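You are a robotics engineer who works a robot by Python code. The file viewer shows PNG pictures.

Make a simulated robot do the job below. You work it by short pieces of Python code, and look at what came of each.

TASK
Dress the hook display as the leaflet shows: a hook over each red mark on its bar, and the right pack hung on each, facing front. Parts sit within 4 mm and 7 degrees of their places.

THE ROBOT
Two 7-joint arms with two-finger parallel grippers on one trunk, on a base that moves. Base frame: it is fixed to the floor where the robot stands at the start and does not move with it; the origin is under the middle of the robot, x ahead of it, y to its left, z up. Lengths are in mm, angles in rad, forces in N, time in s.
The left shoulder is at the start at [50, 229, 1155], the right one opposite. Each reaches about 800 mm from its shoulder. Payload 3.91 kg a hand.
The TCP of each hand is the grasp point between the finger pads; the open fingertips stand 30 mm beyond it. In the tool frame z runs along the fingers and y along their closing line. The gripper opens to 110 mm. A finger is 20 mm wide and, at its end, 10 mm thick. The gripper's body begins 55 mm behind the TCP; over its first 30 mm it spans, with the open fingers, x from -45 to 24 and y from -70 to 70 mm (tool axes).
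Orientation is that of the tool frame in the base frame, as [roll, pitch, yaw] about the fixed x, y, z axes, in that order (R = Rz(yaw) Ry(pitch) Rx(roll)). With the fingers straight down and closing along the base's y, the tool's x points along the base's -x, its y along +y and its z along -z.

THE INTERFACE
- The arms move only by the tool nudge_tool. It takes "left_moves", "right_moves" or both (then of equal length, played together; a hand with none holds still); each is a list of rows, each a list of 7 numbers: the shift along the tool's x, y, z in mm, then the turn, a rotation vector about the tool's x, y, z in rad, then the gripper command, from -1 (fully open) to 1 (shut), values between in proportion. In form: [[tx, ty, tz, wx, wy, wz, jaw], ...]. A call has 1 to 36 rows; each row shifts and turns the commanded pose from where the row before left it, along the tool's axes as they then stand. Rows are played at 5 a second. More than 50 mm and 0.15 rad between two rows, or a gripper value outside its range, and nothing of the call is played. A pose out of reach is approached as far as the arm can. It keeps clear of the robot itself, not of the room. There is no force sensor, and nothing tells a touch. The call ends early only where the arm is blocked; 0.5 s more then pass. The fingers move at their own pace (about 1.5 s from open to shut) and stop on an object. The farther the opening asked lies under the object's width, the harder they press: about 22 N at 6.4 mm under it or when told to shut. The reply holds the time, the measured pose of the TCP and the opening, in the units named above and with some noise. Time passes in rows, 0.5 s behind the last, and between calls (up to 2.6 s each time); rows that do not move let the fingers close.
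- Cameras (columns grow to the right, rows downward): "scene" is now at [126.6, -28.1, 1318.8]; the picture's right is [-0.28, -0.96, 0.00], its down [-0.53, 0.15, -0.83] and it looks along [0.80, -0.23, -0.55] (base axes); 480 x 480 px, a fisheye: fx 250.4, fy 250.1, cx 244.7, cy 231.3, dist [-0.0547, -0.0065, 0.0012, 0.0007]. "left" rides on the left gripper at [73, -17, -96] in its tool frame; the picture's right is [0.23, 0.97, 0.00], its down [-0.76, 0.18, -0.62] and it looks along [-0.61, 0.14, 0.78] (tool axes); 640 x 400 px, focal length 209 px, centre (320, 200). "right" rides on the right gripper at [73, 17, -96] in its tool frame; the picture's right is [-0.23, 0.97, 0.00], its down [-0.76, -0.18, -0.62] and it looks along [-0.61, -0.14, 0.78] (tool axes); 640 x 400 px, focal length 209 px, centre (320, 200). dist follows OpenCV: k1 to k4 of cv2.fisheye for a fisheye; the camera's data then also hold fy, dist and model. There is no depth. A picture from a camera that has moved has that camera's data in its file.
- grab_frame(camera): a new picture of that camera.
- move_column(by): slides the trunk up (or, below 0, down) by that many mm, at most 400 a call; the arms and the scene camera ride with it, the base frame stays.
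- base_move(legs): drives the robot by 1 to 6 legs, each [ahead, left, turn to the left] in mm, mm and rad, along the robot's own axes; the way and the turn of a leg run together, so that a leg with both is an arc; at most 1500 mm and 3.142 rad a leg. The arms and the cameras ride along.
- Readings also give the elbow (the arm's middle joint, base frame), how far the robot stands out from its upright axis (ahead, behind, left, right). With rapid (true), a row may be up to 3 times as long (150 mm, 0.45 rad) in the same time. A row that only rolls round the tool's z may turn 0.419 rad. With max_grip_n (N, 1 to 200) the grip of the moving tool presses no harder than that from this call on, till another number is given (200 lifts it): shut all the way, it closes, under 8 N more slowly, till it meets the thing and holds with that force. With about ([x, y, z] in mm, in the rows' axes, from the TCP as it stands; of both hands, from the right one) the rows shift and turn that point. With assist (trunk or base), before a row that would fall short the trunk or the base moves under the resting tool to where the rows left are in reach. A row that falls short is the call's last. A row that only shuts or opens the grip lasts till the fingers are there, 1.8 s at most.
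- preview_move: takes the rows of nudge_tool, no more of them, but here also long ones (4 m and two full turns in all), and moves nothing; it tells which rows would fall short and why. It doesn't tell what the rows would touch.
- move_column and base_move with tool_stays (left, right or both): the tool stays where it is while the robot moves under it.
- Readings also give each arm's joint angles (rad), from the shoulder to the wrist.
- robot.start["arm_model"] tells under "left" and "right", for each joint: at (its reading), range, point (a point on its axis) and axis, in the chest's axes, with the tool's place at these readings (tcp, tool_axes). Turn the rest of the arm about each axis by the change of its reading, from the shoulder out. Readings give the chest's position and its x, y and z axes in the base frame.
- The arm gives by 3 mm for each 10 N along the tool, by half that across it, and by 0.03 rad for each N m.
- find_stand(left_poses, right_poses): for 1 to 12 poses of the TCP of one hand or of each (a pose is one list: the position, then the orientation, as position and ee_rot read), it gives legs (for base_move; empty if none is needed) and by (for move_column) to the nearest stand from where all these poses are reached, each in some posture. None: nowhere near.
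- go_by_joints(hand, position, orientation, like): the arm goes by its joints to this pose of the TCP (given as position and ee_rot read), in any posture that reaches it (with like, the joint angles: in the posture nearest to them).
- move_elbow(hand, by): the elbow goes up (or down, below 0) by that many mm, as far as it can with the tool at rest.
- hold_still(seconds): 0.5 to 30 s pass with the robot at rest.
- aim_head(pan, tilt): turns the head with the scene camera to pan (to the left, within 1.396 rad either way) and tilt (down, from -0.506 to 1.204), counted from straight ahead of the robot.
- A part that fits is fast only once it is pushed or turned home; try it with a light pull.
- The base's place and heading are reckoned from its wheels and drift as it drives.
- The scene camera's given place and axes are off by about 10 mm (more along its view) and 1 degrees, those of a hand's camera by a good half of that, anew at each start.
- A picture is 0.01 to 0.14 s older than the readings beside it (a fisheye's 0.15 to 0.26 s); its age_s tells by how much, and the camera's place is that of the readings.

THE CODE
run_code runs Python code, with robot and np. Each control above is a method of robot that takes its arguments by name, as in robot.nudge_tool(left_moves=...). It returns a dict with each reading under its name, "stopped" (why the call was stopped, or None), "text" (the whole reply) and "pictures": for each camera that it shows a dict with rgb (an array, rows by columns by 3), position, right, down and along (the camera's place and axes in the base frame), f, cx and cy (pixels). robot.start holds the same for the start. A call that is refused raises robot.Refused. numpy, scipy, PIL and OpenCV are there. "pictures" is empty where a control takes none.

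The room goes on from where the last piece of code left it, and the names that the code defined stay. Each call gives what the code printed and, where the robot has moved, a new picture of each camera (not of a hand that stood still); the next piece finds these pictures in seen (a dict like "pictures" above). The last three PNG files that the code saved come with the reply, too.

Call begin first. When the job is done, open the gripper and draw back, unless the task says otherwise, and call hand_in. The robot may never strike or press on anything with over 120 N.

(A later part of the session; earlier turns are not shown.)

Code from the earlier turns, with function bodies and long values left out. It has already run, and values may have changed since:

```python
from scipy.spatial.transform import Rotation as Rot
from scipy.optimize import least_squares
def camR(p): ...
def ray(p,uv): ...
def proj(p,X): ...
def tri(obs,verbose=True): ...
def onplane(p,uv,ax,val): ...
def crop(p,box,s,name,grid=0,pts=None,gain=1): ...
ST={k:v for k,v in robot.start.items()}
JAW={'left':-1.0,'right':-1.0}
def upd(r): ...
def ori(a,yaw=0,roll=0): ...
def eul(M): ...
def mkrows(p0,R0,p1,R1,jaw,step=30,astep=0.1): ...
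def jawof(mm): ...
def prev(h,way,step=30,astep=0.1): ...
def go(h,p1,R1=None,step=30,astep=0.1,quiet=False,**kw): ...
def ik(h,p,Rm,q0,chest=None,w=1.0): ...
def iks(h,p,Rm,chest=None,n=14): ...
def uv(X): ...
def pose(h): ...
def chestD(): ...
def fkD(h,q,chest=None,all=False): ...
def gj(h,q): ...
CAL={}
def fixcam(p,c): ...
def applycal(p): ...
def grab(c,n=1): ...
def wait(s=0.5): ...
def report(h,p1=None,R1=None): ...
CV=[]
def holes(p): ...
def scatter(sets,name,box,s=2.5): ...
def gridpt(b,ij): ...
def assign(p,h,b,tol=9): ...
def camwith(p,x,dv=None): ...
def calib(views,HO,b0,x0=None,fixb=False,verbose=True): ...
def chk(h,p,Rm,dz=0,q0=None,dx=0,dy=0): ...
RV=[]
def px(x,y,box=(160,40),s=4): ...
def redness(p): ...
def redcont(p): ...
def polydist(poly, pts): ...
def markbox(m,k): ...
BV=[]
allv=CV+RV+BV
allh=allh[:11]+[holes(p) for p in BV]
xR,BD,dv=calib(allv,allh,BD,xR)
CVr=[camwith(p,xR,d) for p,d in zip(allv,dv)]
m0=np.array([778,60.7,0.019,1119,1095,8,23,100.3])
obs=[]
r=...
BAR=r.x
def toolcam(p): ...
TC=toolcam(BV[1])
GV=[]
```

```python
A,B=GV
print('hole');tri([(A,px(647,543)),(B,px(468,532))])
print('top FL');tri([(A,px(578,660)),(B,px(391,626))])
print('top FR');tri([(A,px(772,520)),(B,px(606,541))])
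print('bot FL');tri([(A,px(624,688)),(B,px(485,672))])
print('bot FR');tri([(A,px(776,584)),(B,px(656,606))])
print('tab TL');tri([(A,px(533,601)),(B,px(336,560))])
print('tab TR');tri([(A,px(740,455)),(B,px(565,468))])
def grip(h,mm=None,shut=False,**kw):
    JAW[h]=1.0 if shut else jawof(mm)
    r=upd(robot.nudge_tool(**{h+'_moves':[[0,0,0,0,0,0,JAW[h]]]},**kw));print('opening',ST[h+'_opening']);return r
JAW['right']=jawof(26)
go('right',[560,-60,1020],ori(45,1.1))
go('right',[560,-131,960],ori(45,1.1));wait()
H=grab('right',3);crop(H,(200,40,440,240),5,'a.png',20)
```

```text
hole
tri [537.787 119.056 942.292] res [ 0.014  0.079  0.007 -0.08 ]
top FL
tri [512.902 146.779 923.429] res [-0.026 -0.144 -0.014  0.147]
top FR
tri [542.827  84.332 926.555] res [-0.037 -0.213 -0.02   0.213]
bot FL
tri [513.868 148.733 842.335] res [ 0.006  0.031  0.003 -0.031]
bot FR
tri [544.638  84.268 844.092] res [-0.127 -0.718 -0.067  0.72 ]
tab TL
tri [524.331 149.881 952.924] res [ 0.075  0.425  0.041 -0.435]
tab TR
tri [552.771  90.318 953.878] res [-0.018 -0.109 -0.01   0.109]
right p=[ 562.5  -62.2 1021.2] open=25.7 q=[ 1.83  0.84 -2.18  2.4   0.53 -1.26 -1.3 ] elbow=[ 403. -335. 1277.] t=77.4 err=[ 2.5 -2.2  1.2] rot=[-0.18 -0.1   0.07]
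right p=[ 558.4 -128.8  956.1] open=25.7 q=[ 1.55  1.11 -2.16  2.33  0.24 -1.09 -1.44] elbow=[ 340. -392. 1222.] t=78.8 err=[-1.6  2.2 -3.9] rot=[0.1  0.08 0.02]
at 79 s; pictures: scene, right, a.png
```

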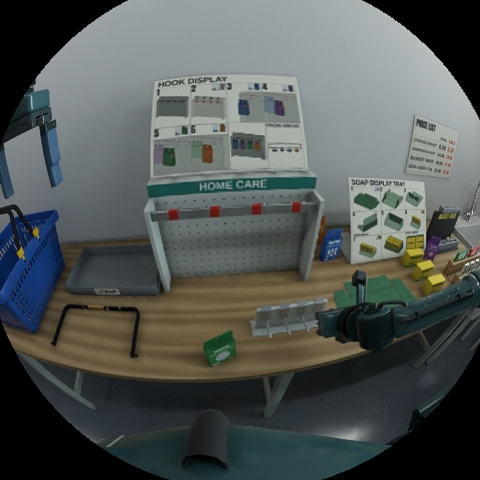

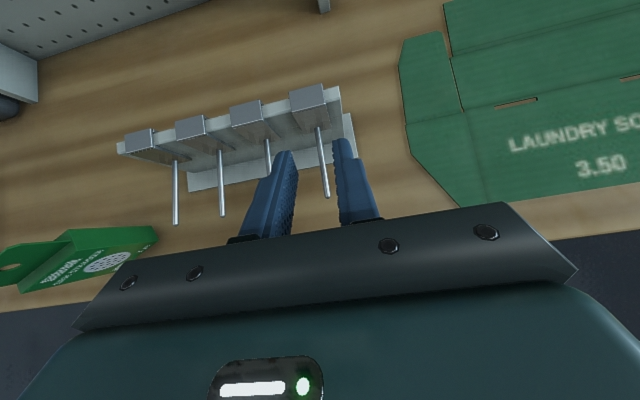

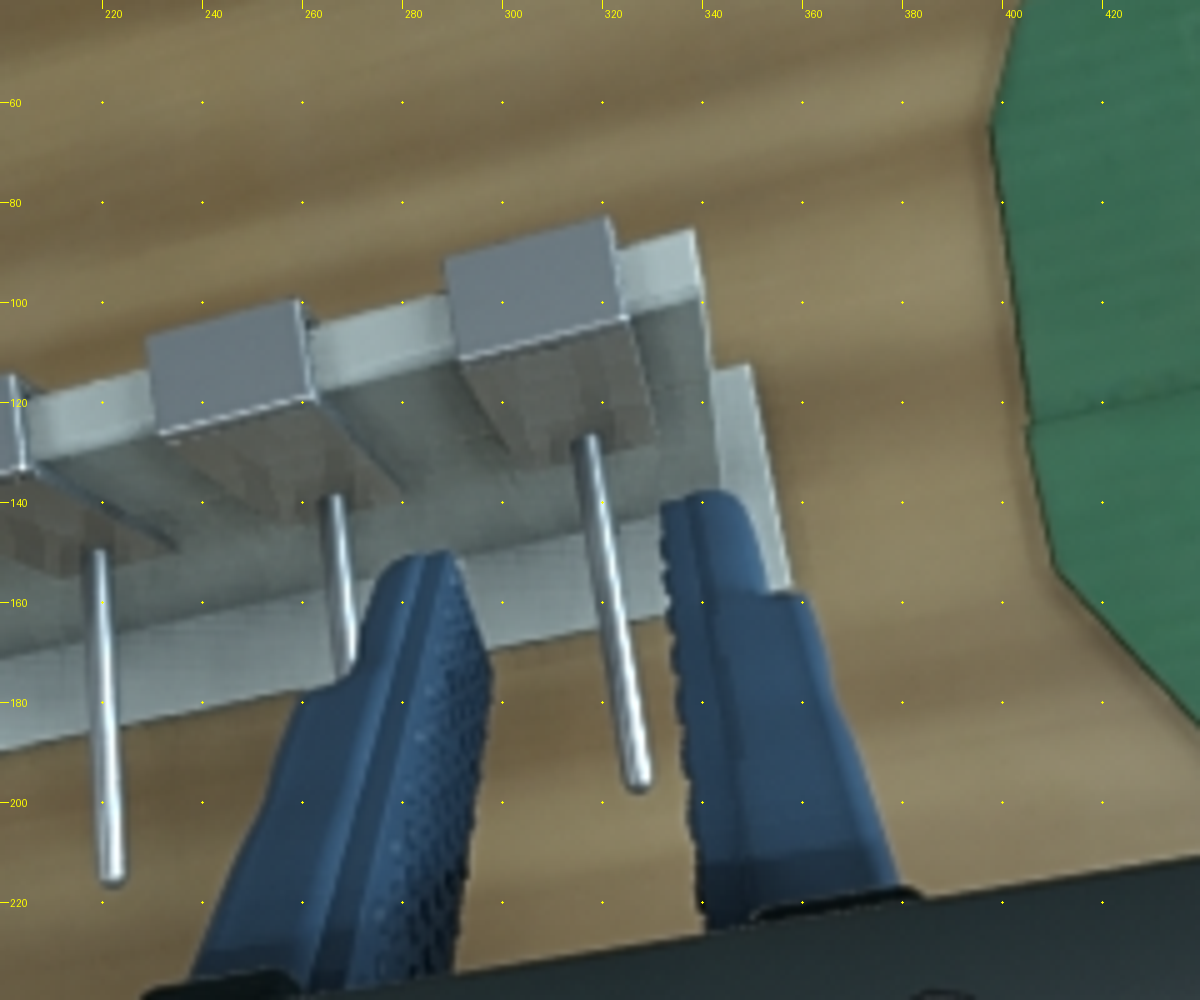

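```python
print(H['tool'][0])
def meas(h,n=3):
    P=[];Q=[]
    for i in range(n):
        upd(robot.grab_frame(camera=h));p,Rm=pose(h);P.append(p);Q.append(Rm)
    return np.mean(P,0),Rot.from_matrix(Q).mean().as_matrix()
def rel(h,dp,dR=None,step=10,astep=0.05,pad=1,**kw):
    p0,R0=pose(h);R1=R0 if dR is None else dR@R0
    rows=mkrows(p0,R0,p0+np.array(dp,float),R1,JAW[h],step,astep)+[[0,0,0,0,0,0,JAW[h]]]*pad
    for i in range(0,len(rows),36):
        r=upd(robot.nudge_tool(**{h+'_moves':rows[i:i+36]},**kw))
        if r['stopped']:break
    return r
def fine(h,p1,R1,tol=0.5,n=3,step=10,verbose=False):
    p1=np.array(p1,float)
    for i in range(n+1):
        p,Rm=meas(h);e=p1-p;w=Rot.from_matrix(R1@Rm.T)
        if verbose:print(i,e,np.degrees(w.as_rotvec()))
        if (np.abs(e).max()<tol and w.magnitude()<0.005) or i==n:break
        if np.linalg.norm(e)>12 and i>0: print('LARGE ERR',e);break
        r=rel(h,e,w.as_matrix(),step=step,pad=2)
        if r['stopped']:break
    print(h,'at',p.round(1),'err',(-e).round(1),'rot',(-np.degrees(w.as_rotvec())).round(2),'q',np.round(ST[h+'_joint angles'],2),'t',ST['time_s'])
fine('right',[560,-131,950],ori(45,1.1),verbose=True)
H2=grab('right',3)
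P5=lambda x,y:px(x,y,(200,40),5)
C=RV[2]
print('root');tri([(H,P5(586,436)),(C,px(643,459)),(RV[0],px(950,533))])
print('tip');tri([(H,P5(637,780)),(C,px(526,652))])
for a,c in [((443,259),(600,310)),((611,215),(691,341)),((627,316),(661,395)),((458,361),(568,365))]: tri([(H,P5(*a)),(C,px(*c))])
```

```text
[ 558.57  -128.819  956.6  ]
0 [ 1.43  -2.181 -6.6  ] [-0.144 -0.083 -0.06 ]
1 [-0.403  0.395 -1.5  ] [-0.144 -0.083 -0.06 ]
2 [ 1.316 -0.439  0.4  ] [-0.144 -0.083 -0.06 ]
3 [-0.22   0.138 -0.3  ] [0.182 0.21  0.215]
right at [ 560.2 -131.1  950.3] err [ 0.2 -0.1  0.3] rot [-0.18 -0.21 -0.21] q [ 1.54  1.11 -2.17  2.31  0.22 -1.08 -1.43] t 81.4
root
tri [ 615.45  -130.007  903.87 ] res [ 1.365  0.393 -0.982 -0.521 -0.76  -0.769]
tip
tri [ 558.069 -128.612  901.278] res [-0.027 -0.291 -0.174  0.297]
tri [ 634.668 -114.845  930.046] res [-0.004 -0.015 -0.006  0.021]
tri [ 633.509 -140.146  931.852] res [ 0.131  0.462  0.169 -0.626]
tri [ 618.791 -140.141  931.154] res [ 0.097  0.392  0.162 -0.509]
tri [ 618.962 -114.898  929.555] res [ 0.036  0.144  0.061 -0.19 ]
at 81 s; pictures: scene, right
```

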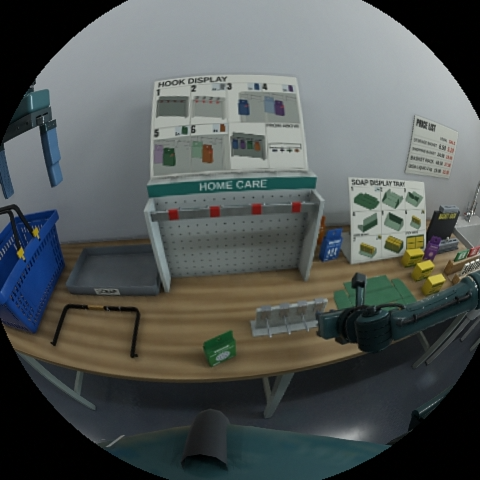

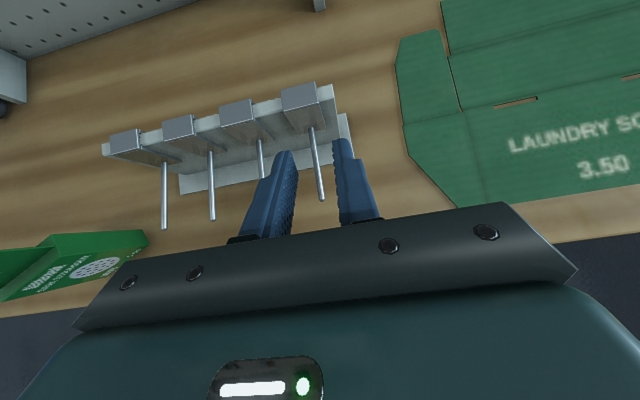

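```python
def grab(c,n=1):
    r=upd(robot.grab_frame(camera=c));p=fixcam(r['pictures'][c],c)
    if c!='scene': p['tool']=pose(c)
    return p
def meas(h,n=1):
    upd(robot.grab_frame(camera=h));return pose(h)
print('tip',onplane(H,P5(637,780),2,908.2),'root',onplane(H,P5(586,436),2,903.3))
for a in [(443,259),(611,215),(627,316),(458,361)]: print(onplane(H,P5(*a),2,935.5))
for a in [(694,229),(700,290),(313,324),(318,388)]: print('plate',onplane(H,P5(*a),2,933.6))
TC=toolcam(H)
for q in [(663,503),(452,550),(492,660)]: print('finger',onplane(TC,P5(*q),2,30),onplane(TC,P5(*q),2,27))
crop(H2,(260,60,380,220),7,'a.png',10)
```

```text
tip [ 557.003 -129.359  908.2  ] root [ 616.301 -128.861  903.3  ]
[ 630.878 -116.105  935.5  ]
[ 631.331 -140.291  935.5  ]
[ 616.543 -140.336  935.5  ]
[ 615.632 -116.252  935.5  ]
plate [ 627.782 -151.109  933.6  ]
plate [ 618.964 -150.582  933.6  ]
plate [627.17 -95.29 933.6 ]
plate [617.455 -94.866 933.6  ]
finger [10.034 13.347 30.   ] [11.352 13.449 27.   ]
finger [  9.969 -14.566  30.   ] [ 11.289 -13.796  27.   ]
finger [ -7.188 -14.353  30.   ] [ -5.458 -13.588  27.   ]
at 81 s; pictures: a.png
```

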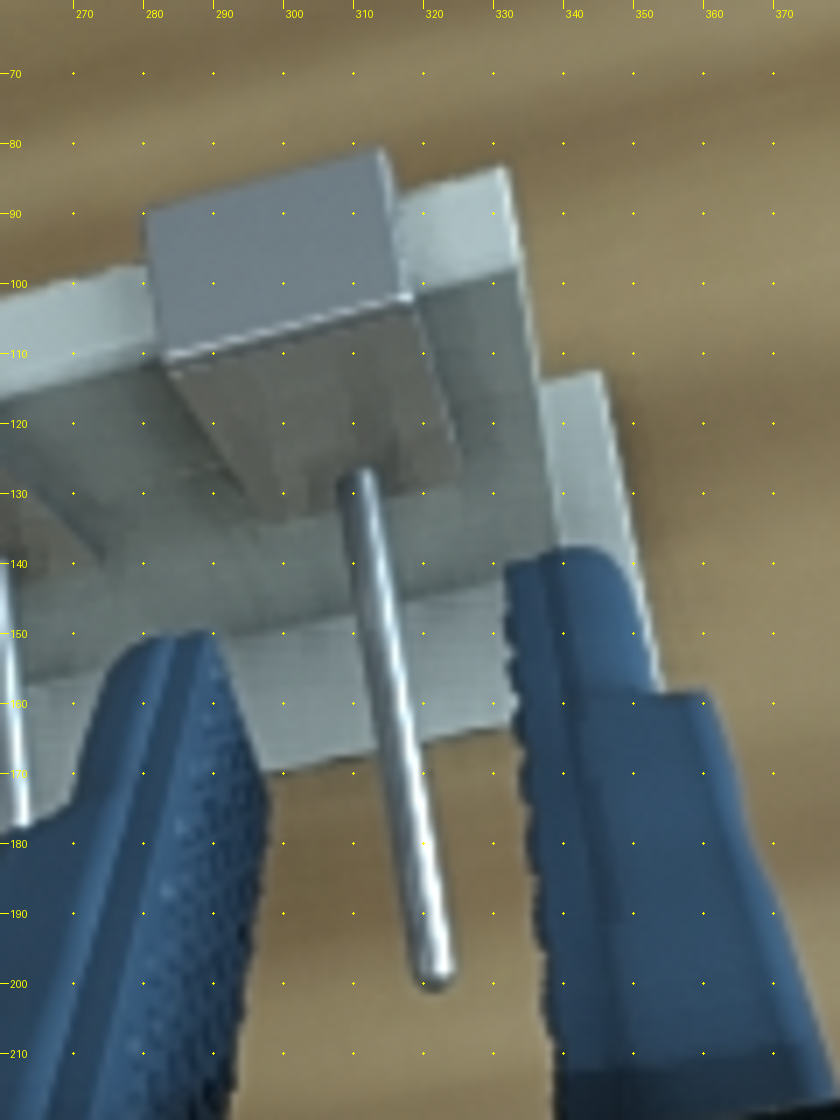

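```python
R45=ori(45,1.1)
p,_=pose('right');rel('right',np.array([578,-129,935])-p);fine('right',[578,-129,935],R45,n=1)
rel('right',[1,0,-22],step=6);fine('right',[579,-129,913],R45,n=1,tol=.8)
H3=grab('right')
crop(H3,(250,40,390,220),6,'a.png',10,pts=proj(H3,np.array([[557,-129.4,908.2],[616.3,-128.9,903.3],[630.9,-116.1,935.5],[631.3,-140.3,935.5],[616.5,-140.3,935.5],[615.6,-116.2,935.5]])))
```

```text
right at [ 578.  -128.5  935.6] err [0.  0.5 0.6] rot [-0.18 -0.21 -0.21] q [ 1.5   1.05 -2.15  2.23  0.21 -1.05 -1.41] t 83.1
right at [ 579.2 -130.3  913. ] err [ 0.2 -1.3 -0. ] rot [0.19 0.03 0.16] q [ 1.44  1.03 -2.16  2.18  0.15 -1.02 -1.37] t 85.1
at 85 s; pictures: scene, right, a.png
```

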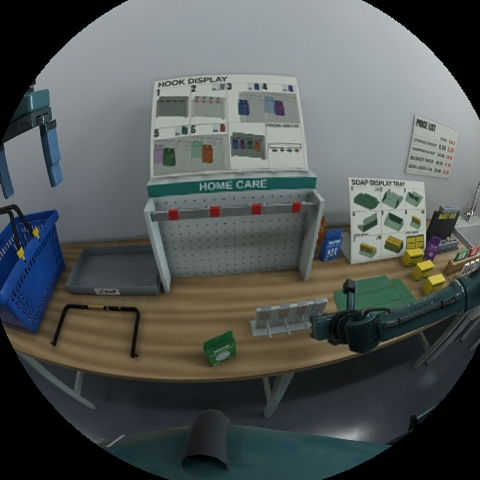

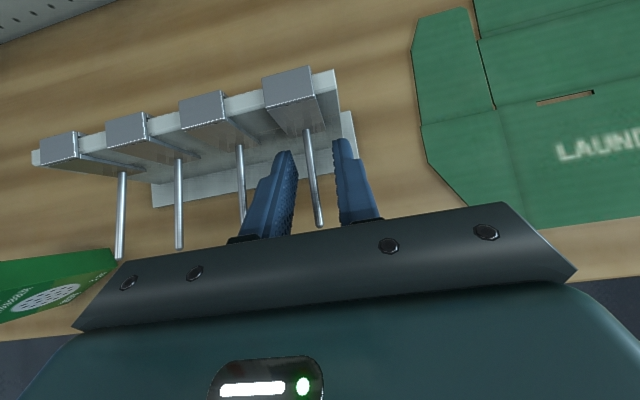

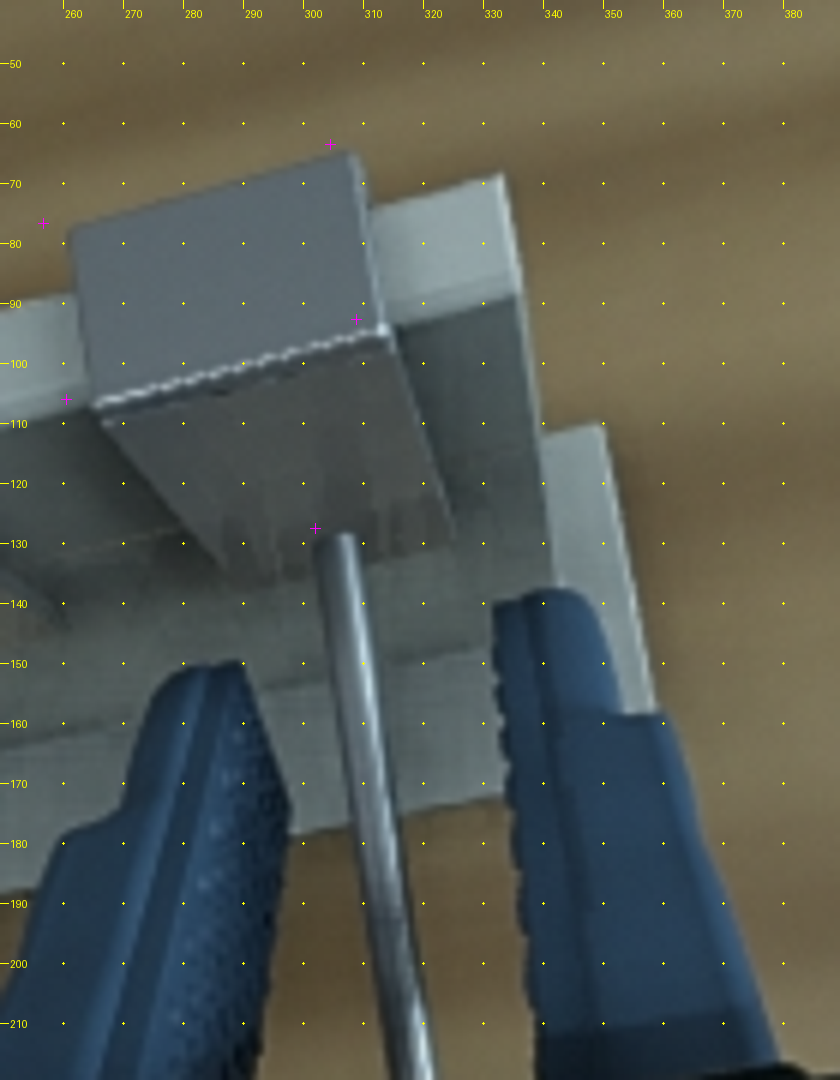

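```python
rel('right',[0,-0.8,0])
grip('right',shut=True);wait()
H4=grab('right');report('right')
crop(H4,(250,40,390,220),6,'a.png',10)
```

```text
opening 3.6
right p=[ 580.5 -131.8  913.4] open=3.6 q=[ 1.45  1.04 -2.16  2.17  0.15 -1.01 -1.37] elbow=[ 357. -375. 1203.] t=86.9
at 87 s; pictures: scene, right, a.png
```

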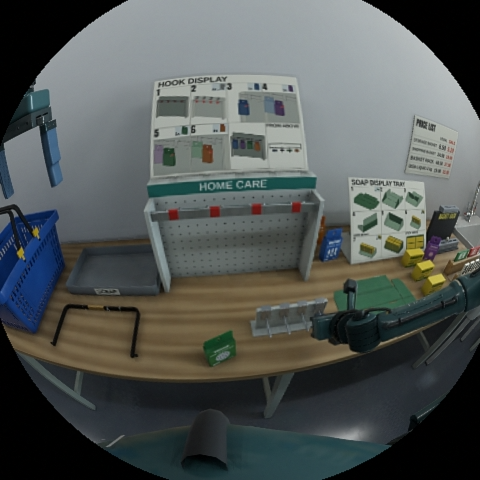

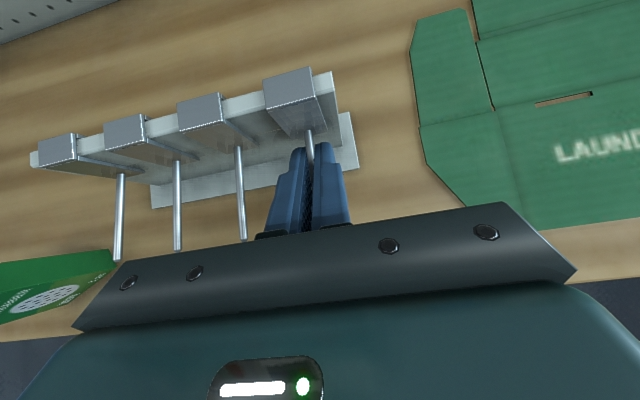

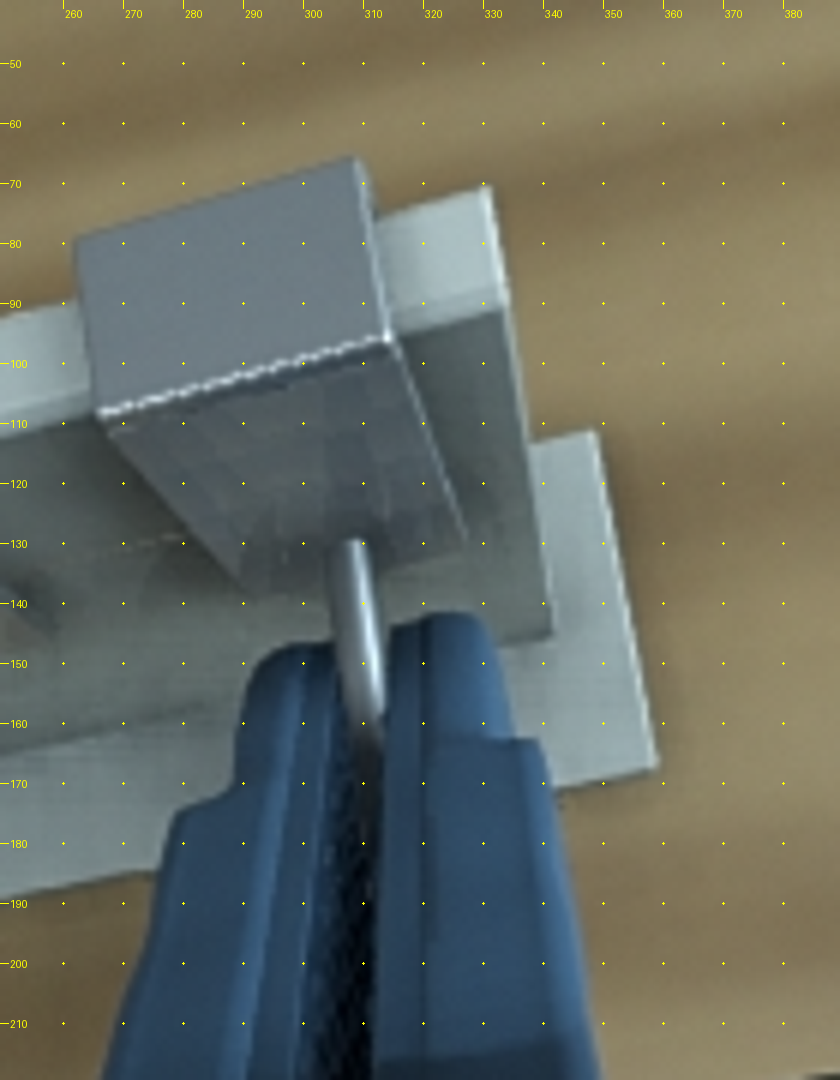

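```python
PG=pose('right')
rel('right',[0,0,14],step=2);report('right');H5=grab('right')
crop(H5,(250,40,390,220),6,'a.png',10)
```

```text
right p=[ 579.  -131.   926.6] open=3.6 q=[ 1.48  1.06 -2.15  2.21  0.2  -1.02 -1.4 ] elbow=[ 354. -379. 1210.] t=88.6
at 89 s; pictures: scene, right, a.png
```

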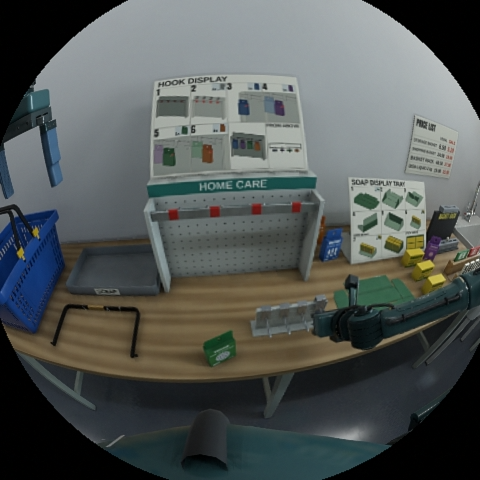

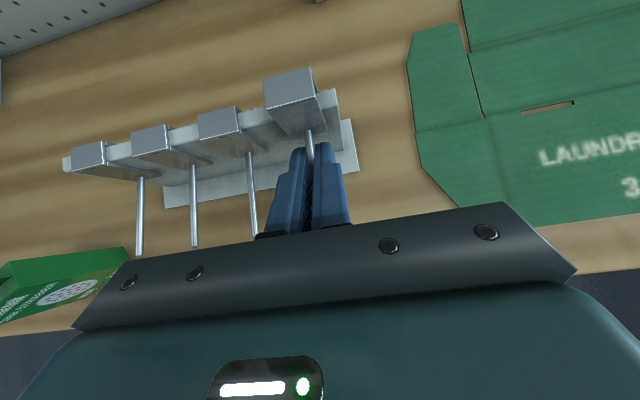

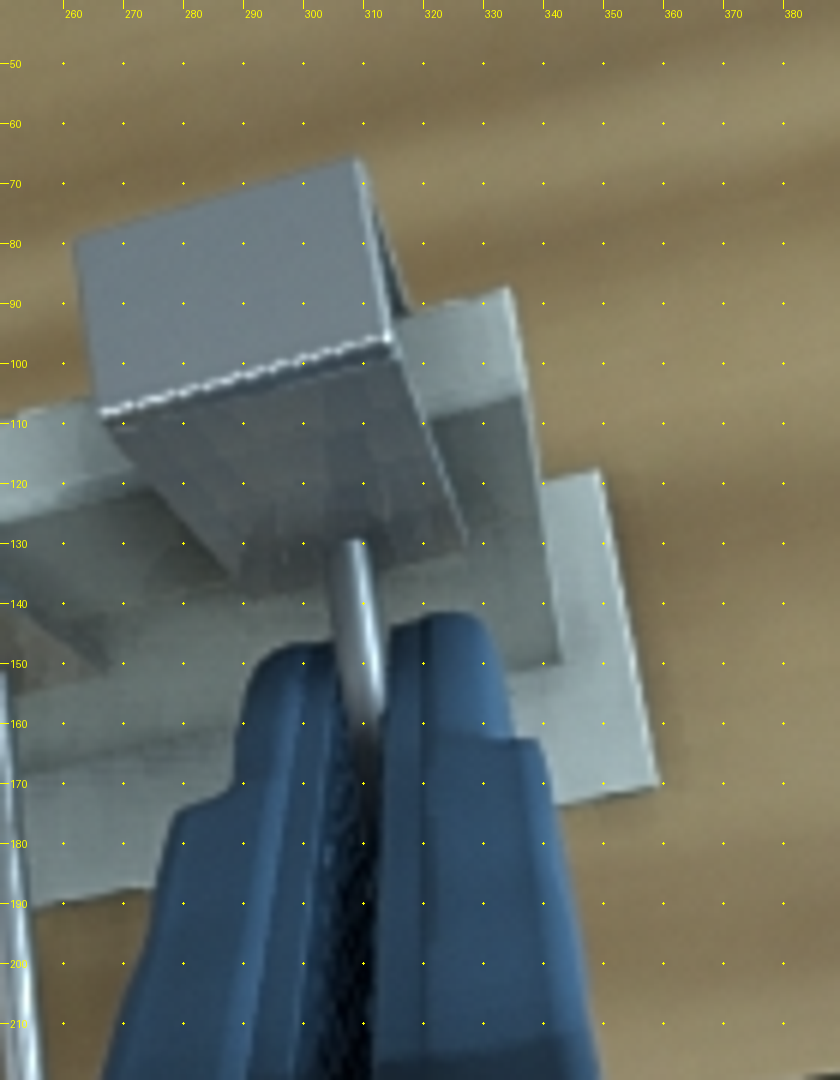

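```python
rel('right',[0,0,30],step=3);H6=grab('right')
rel('right',[0,0,70],step=14);report('right');H7=grab('right')
crop(H7,(250,40,390,220),6,'a.png',10)
S=grab('scene');c=proj(S,pose('right')[0]+[30,0,10]);print(c)
crop(S,(int(c[0])-40,int(c[1])-35,int(c[0])+40,int(c[1])+35),12,'b.png',10)
```

```text
right p=[ 579.1 -132.6 1025.8] open=3.6 q=[ 1.73  1.16 -2.08  2.36  0.52 -1.09 -1.61] elbow=[ 326. -398. 1254.] t=92.4
[335.981 276.682]
at 92 s; pictures: scene, right, a.png, b.png
```

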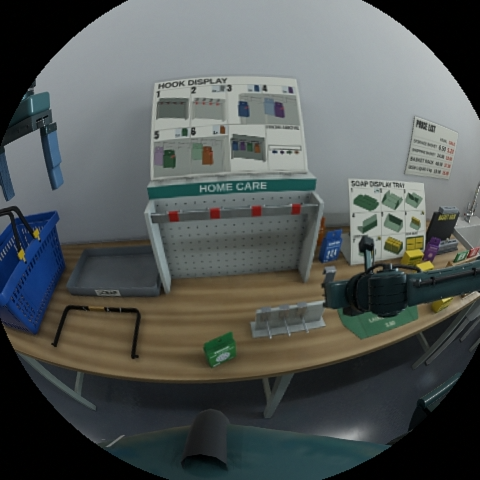

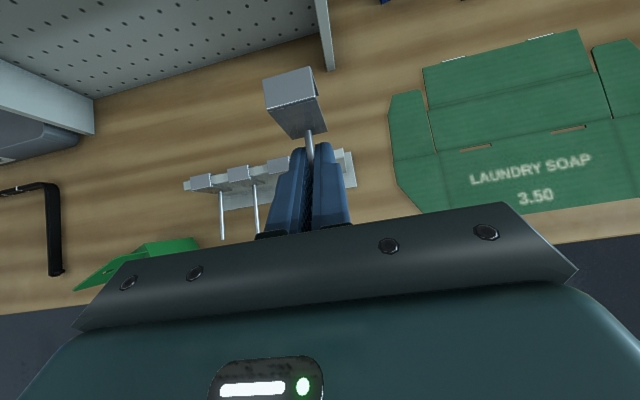

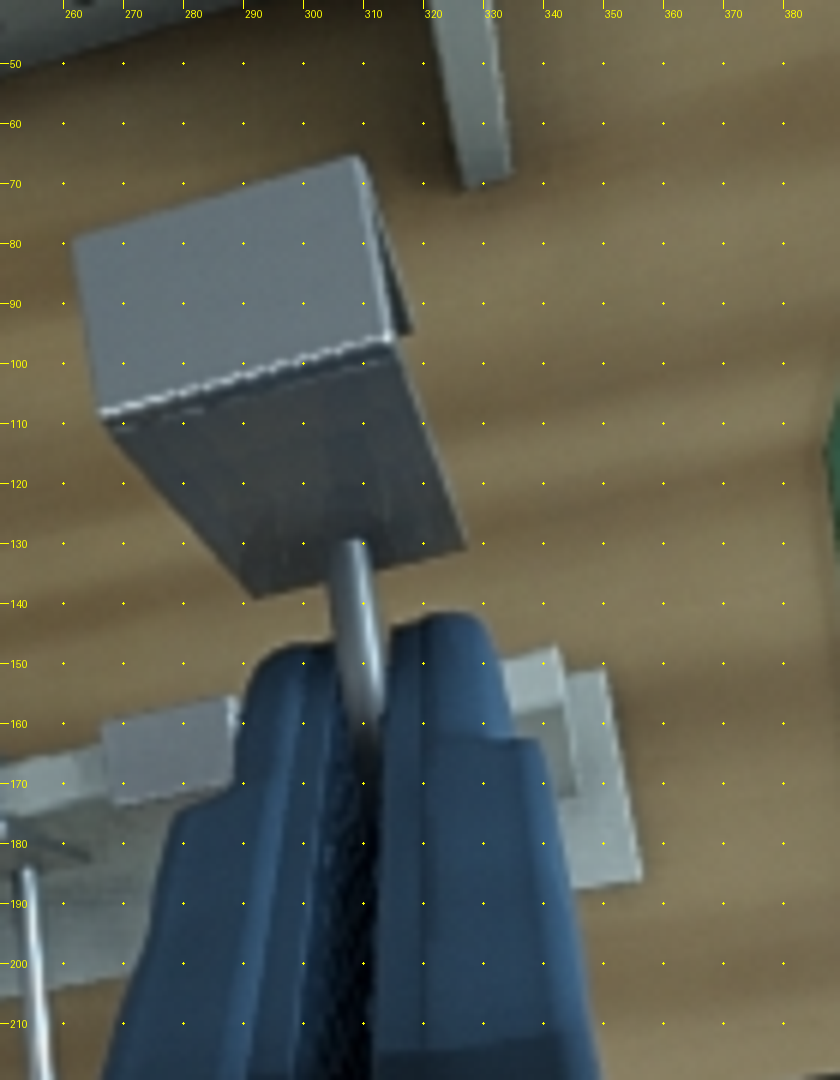

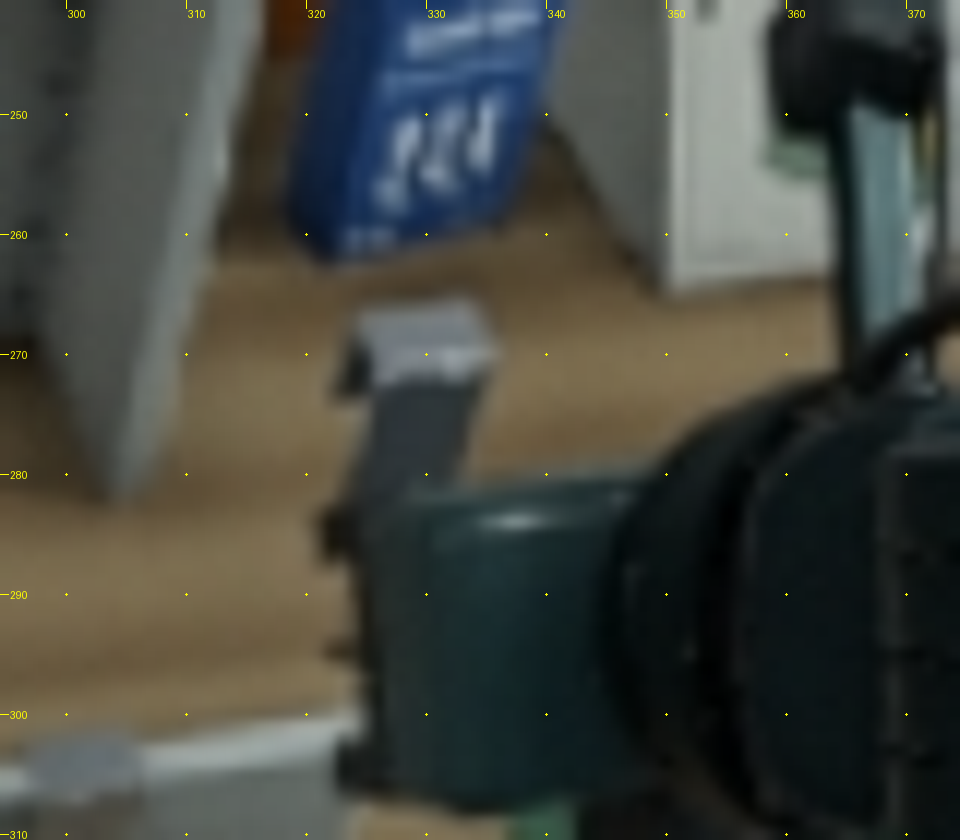

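```python
P6=lambda x,y:px(x,y,(250,40),6)
def hookpts(x,W=24.2,D=14.8,Hh=38,Hb=20):
    # hook frame: origin top-front-centre; +u into the display
    M=np.array([[D,W/2,0],[D,-W/2,0],[0,-W/2,0],[0,W/2,0],[0,W/2,-Hh],[0,-W/2,-Hh],[D-2,-W/2,-Hb]])
    return M@Rot.from_rotvec(x[3:6]).as_matrix().T+x[:3]
uvh=np.array([P6(*a) for a in [(72,237),(359,155),(396,342),(100,416),(255,600),(468,548),(413,332)]])
def f(z): return np.r_[(proj(H4,hookpts(z[:6],*z[6:]))-uvh).ravel()/.4,(z[2]-935.6)/.5,(z[6]-24.2)/.3,(z[7]-14.8)/.5,(z[8]-38)/3,(z[9]-20)/5]
r=least_squares(f,[616,-131,935.5,0,0,0.02,24.2,14.8,38,20]);print(r.x[:3],np.degrees(r.x[3:6]),r.x[6:],r.fun)
HK=r.x.copy();print('rel TCP',HK[:3]-H4['tool'][0])
for a in [(491,186),(505,307),(375,216),(393,340),(0,317),(0,440)]: print('plate',onplane(H4,P6(*a),2,HK[2]-2))
go('right',[640,-100,1100],R45,step=25)
go('right',[715,-90,1135],R45,step=20);wait()
Q=grab('right');crop(Q,(220,20,420,220),5,'a.png',10)
```

```text
[ 614.988 -132.216  935.583] [-0.694 -0.82   1.321] [24.018 15.256 40.907 21.076] [ 0.06   0.492  1.095 -0.259 -0.739 -0.855 -0.223  0.808  0.032 -0.489 -0.703  0.43   0.354 -0.128 -0.034 -0.607  0.912  0.969  0.215]
rel TCP [34.477 -0.38  22.183]
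plate [ 627.148 -153.228  933.583]
plate [ 617.18  -152.828  933.583]
plate [ 627.06  -143.96   933.583]
plate [ 616.64  -143.921  933.583]
plate [ 626.413 -112.134  933.583]
plate [ 615.96  -110.922  933.583]
right p=[ 639.   -97.2 1100.7] open=3.6 q=[ 1.87  0.98 -1.94  2.18  0.86 -1.14 -1.74] elbow=[ 368. -367. 1289.] t=93.8 err=[-1.   2.8  0.7] rot=[0.1  0.14 0.02]
right p=[ 714.3  -90.6 1135.9] open=3.6 q=[ 1.9   0.83 -1.9   1.87  1.02 -1.05 -1.91] elbow=[ 405. -332. 1307.] t=95.3 err=[-0.7 -0.6  0.9] rot=[ 0.11 -0.32  0.08]
at 96 s; pictures: scene, right, a.png
```

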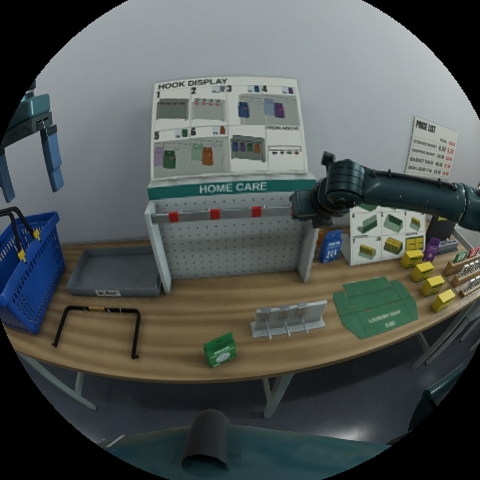

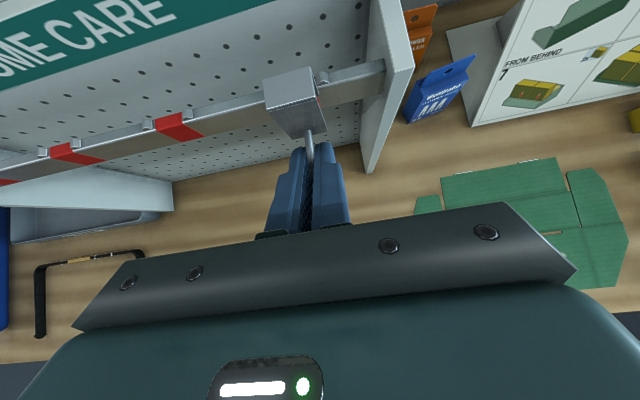

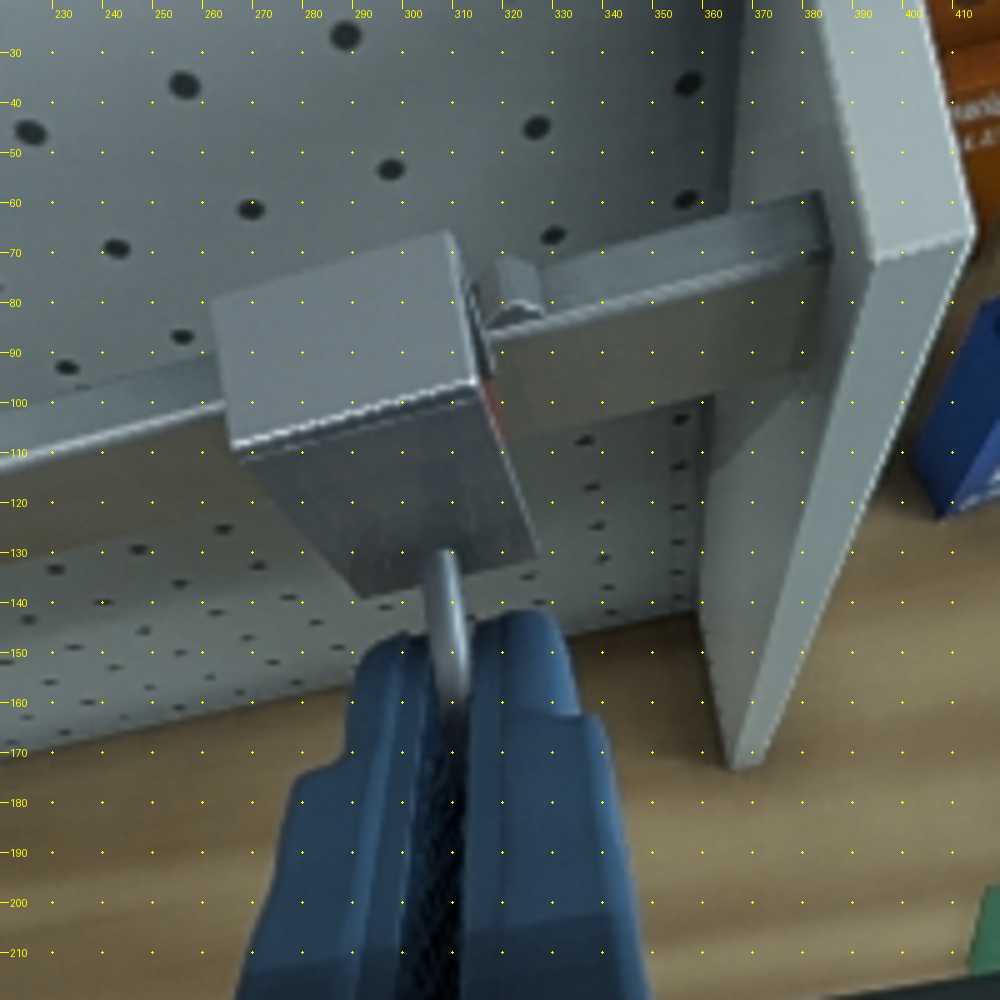

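```python
def localize(p,verbose=True):
    h=holes(p);d=np.zeros(6)
    for tol in (7,3):
        a=assign(camwith(p,xR,d),h,BD,tol)
        q=camwith(p,xR,d);ob=[]
        for c in redcont(p):
            if c.min()<2 or c[:,0].max()>637: continue
            for k in range(4):
                if np.abs(polydist(proj(q,markbox(BAR,k)),c)).max()<(4 if tol>5 else 2): ob.append((k,c[::8]))
        def f(d):
            q=camwith(p,xR,d)
            return np.concatenate([((proj(q,gridpt(BD,a[:,:2]))-a[:,2:])/0.2).ravel()]+[polydist(proj(q,markbox(BAR,k)),c)/.6 for k,c in ob]+[d[:3]/2,d[3:]/0.004])
        r=least_squares(f,d,loss='soft_l1',x_scale=[1,1,1,.003,.003,.003]);d=r.x
    if verbose: print('loc n',len(a),len(ob),'d',d[:3].round(2),np.degrees(d[3:]).round(2),'rms',round(.2*np.sqrt(np.mean(r.fun[:2*len(a)]**2)),2))
    return camwith(p,xR,d)
def tocam(p,X): return (np.asarray(X)-p['position'])@camR(p).T
def fromcam(p,X): return np.asarray(X)@camR(p)+p['position']
HC=tocam(H4,hookpts(HK[:6],*HK[6:]))
BYAW=1.13;nB=np.array([np.cos(np.radians(BYAW)),np.sin(np.radians(BYAW)),0]);eB=np.array([-nB[1],nB[0],0])
def barloc(X,k):
    c=markbox(BAR,k).mean(0);c=c-nB*BAR[5]/2;c[2]=BAR[3]
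    d=np.asarray(X)-c;return np.stack([d@nB,d@eB,d[...,2]],-1)
def hookstate(k):
    Q=grab('right');q=localize(Q);X=barloc(fromcam(q,HC),k)
    print('top front',((X[2]+X[3])/2).round(2),'top back',((X[0]+X[1])/2).round(2),'bot front',((X[4]+X[5])/2).round(2),'yaw %.2f'%np.degrees(np.arctan2(X[2,0]-X[3,0],X[3,1]-X[2,1])),'TCP',pose('right')[0].round(1))
    return Q,q,X
Q,q,X=hookstate(3)
rel('right',np.array([-8,0,28])-(X[2]+X[3])/2,step=5,pad=3)
Q,q,X=hookstate(3)
crop(Q,(220,20,420,220),5,'a.png',10,pts=np.r_[proj(q,markbox(BAR,3)),proj(q,fromcam(q,HC))])
```

```text
loc n 59 0 d [ 0.23 -0.59  0.08] [-0.01  0.06 -0.07] rms 0.09
top front [-30.93  -1.81  40.59] top back [-15.68  -1.77  40.87] bot front [-30.19  -2.35  -0.31] yaw 0.12 TCP [ 715.2  -91.8 1137. ]
loc n 41 0 d [0.25 1.2  0.46] [ 0.11  0.11 -0.01] rms 0.12
top front [-7.66  0.49 26.56] top back [ 7.6   0.52 26.83] bot front [ -6.93  -0.05 -14.34] yaw 0.12 TCP [ 738.   -88.7 1123.2]
at 98 s; pictures: scene, right, a.png
```

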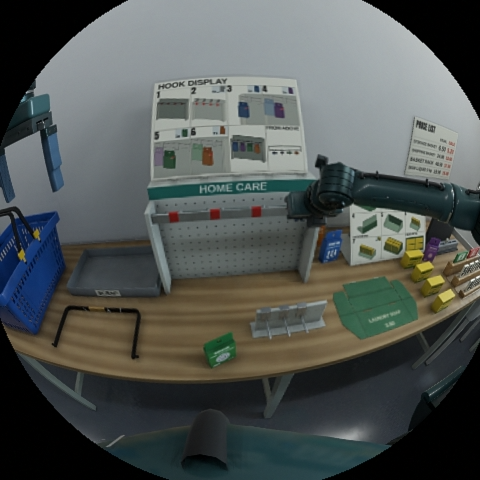

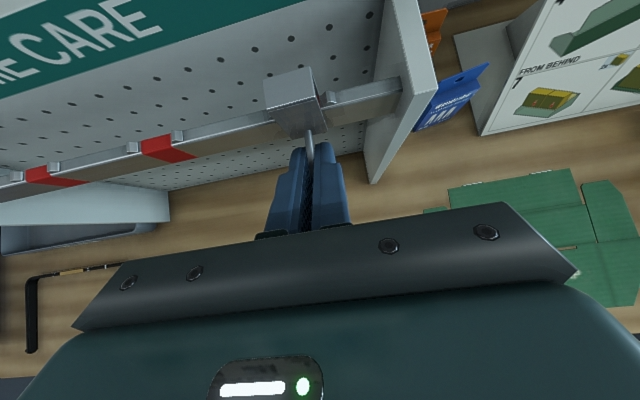

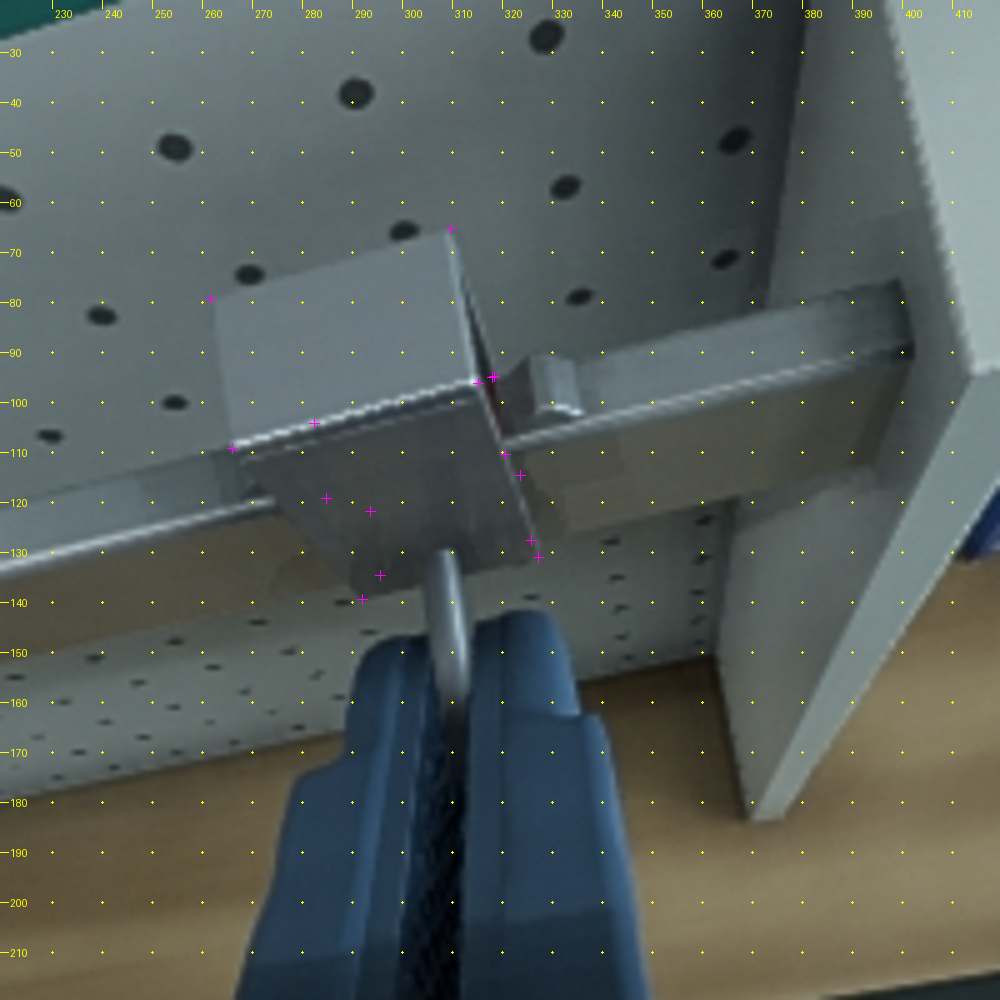

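```python
rel('right',[5.3,0,0.5],step=1.5,pad=3)
Q,q,X=hookstate(3)
crop(Q,(240,40,380,180),7,'a.png',10,pts=np.r_[proj(q,markbox(BAR,3)),proj(q,fromcam(q,HC))])
```

```text
loc n 36 0 d [ 0.7  -0.21 -0.27] [-0.02  0.14  0.02] rms 0.1
top front [-2.25 -0.22 27.42] top back [13.   -0.18 27.69] bot front [ -1.52  -0.76 -13.47] yaw 0.14 TCP [ 744.   -88.9 1124.2]
at 99 s; pictures: scene, right, a.png
```

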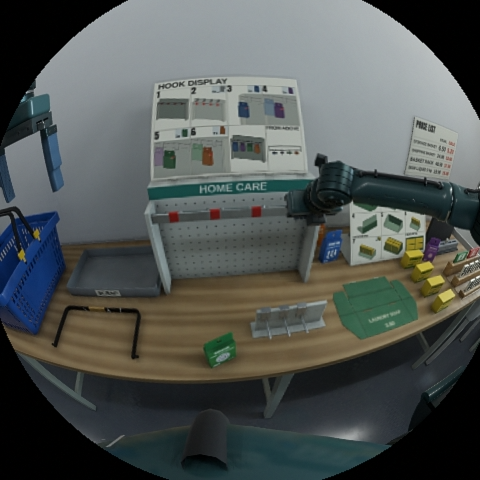

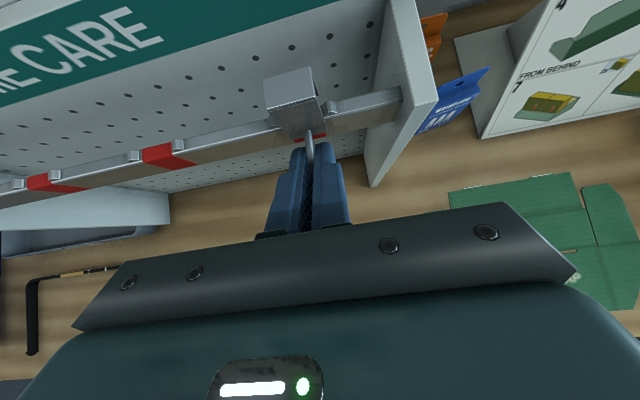

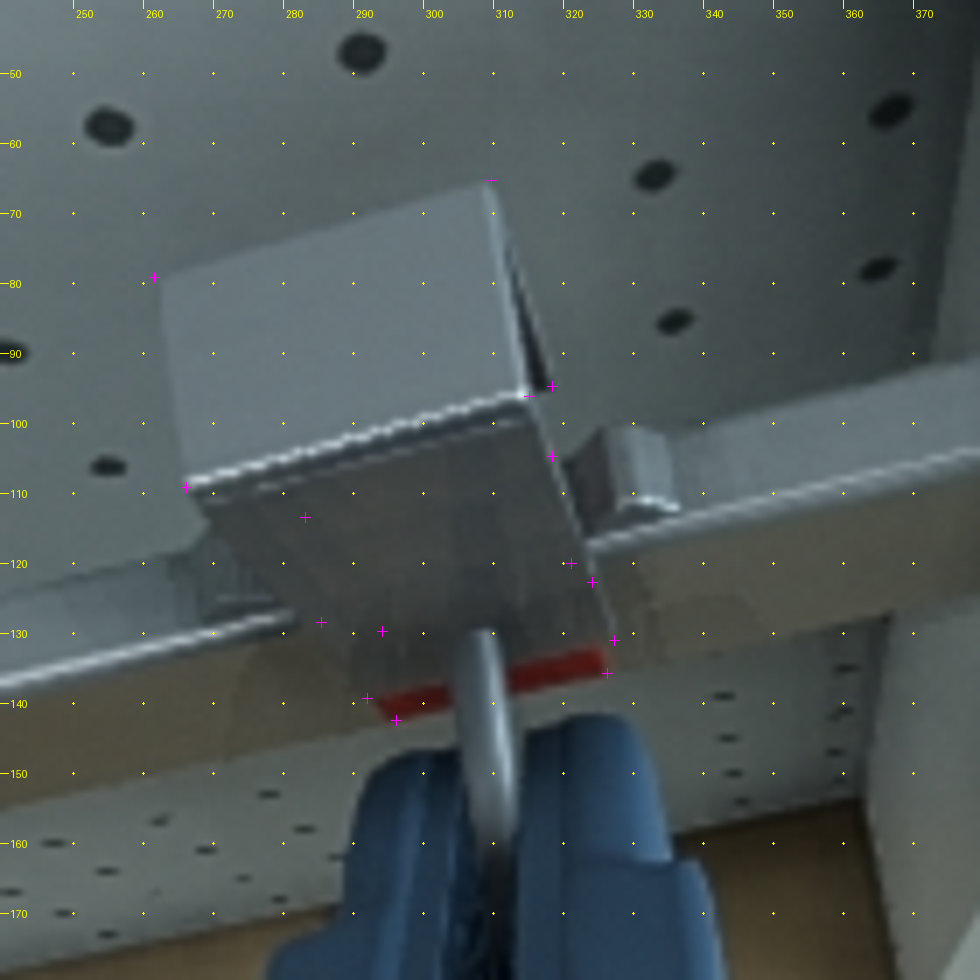

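```python
rel('right',[0.2,0.2,-12],step=2,pad=2)
Q,q,X=hookstate(3)
crop(Q,(240,40,380,180),7,'a.png',10,pts=np.r_[proj(q,fromcam(q,HC))])
```

```text
loc n 52 0 d [ 0.62 -0.67  0.21] [ 0.02  0.07 -0.  ] rms 0.13
top front [-2.42 -0.56 14.83] top back [12.84 -0.53 15.12] bot front [ -1.66  -1.1  -26.06] yaw 0.11 TCP [ 743.3  -89.2 1111.7]
at 101 s; pictures: scene, right, a.png
```

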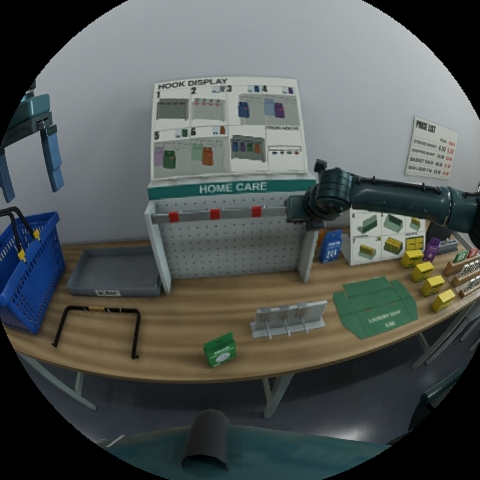

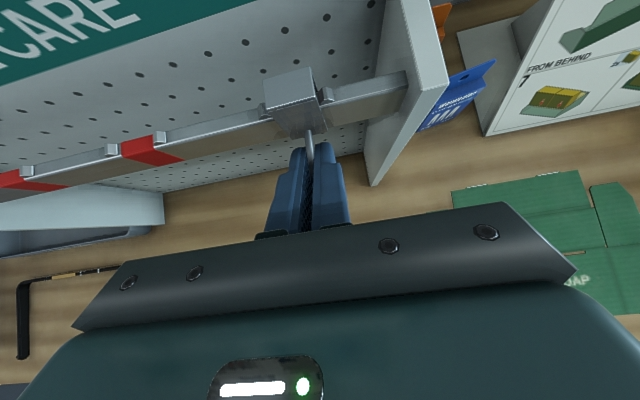

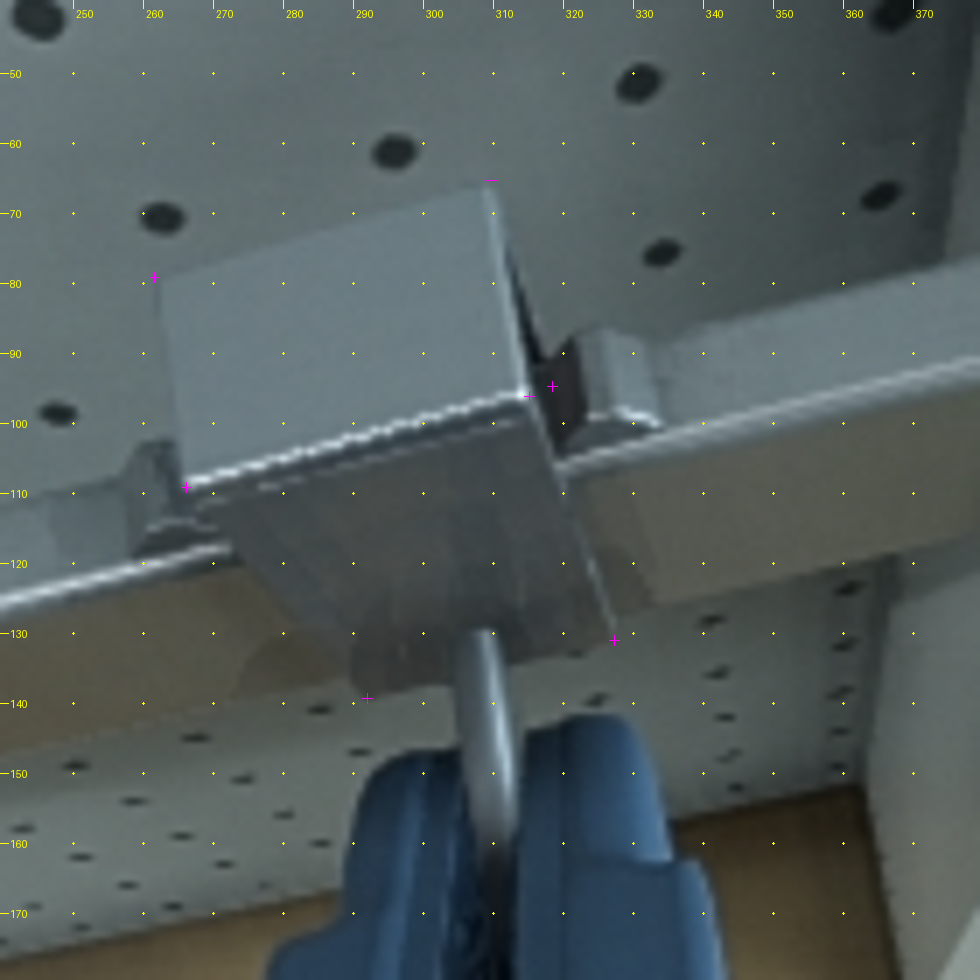

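```python
rel('right',[0,0.4,-12.8],step=2,pad=2)
Q,q,X=hookstate(3)
crop(Q,(240,40,380,180),7,'a.png',10,pts=np.r_[proj(q,fromcam(q,HC))])
```

```text
loc n 49 0 d [ 0.24  0.17 -0.41] [-0.01  0.04  0.03] rms 0.12
top front [-2.33  0.33  1.83] top back [12.92  0.37  2.12] bot front [ -1.56  -0.2  -39.06] yaw 0.13 TCP [ 744.7  -88.3 1097.3]
at 103 s; pictures: scene, right, a.png
```

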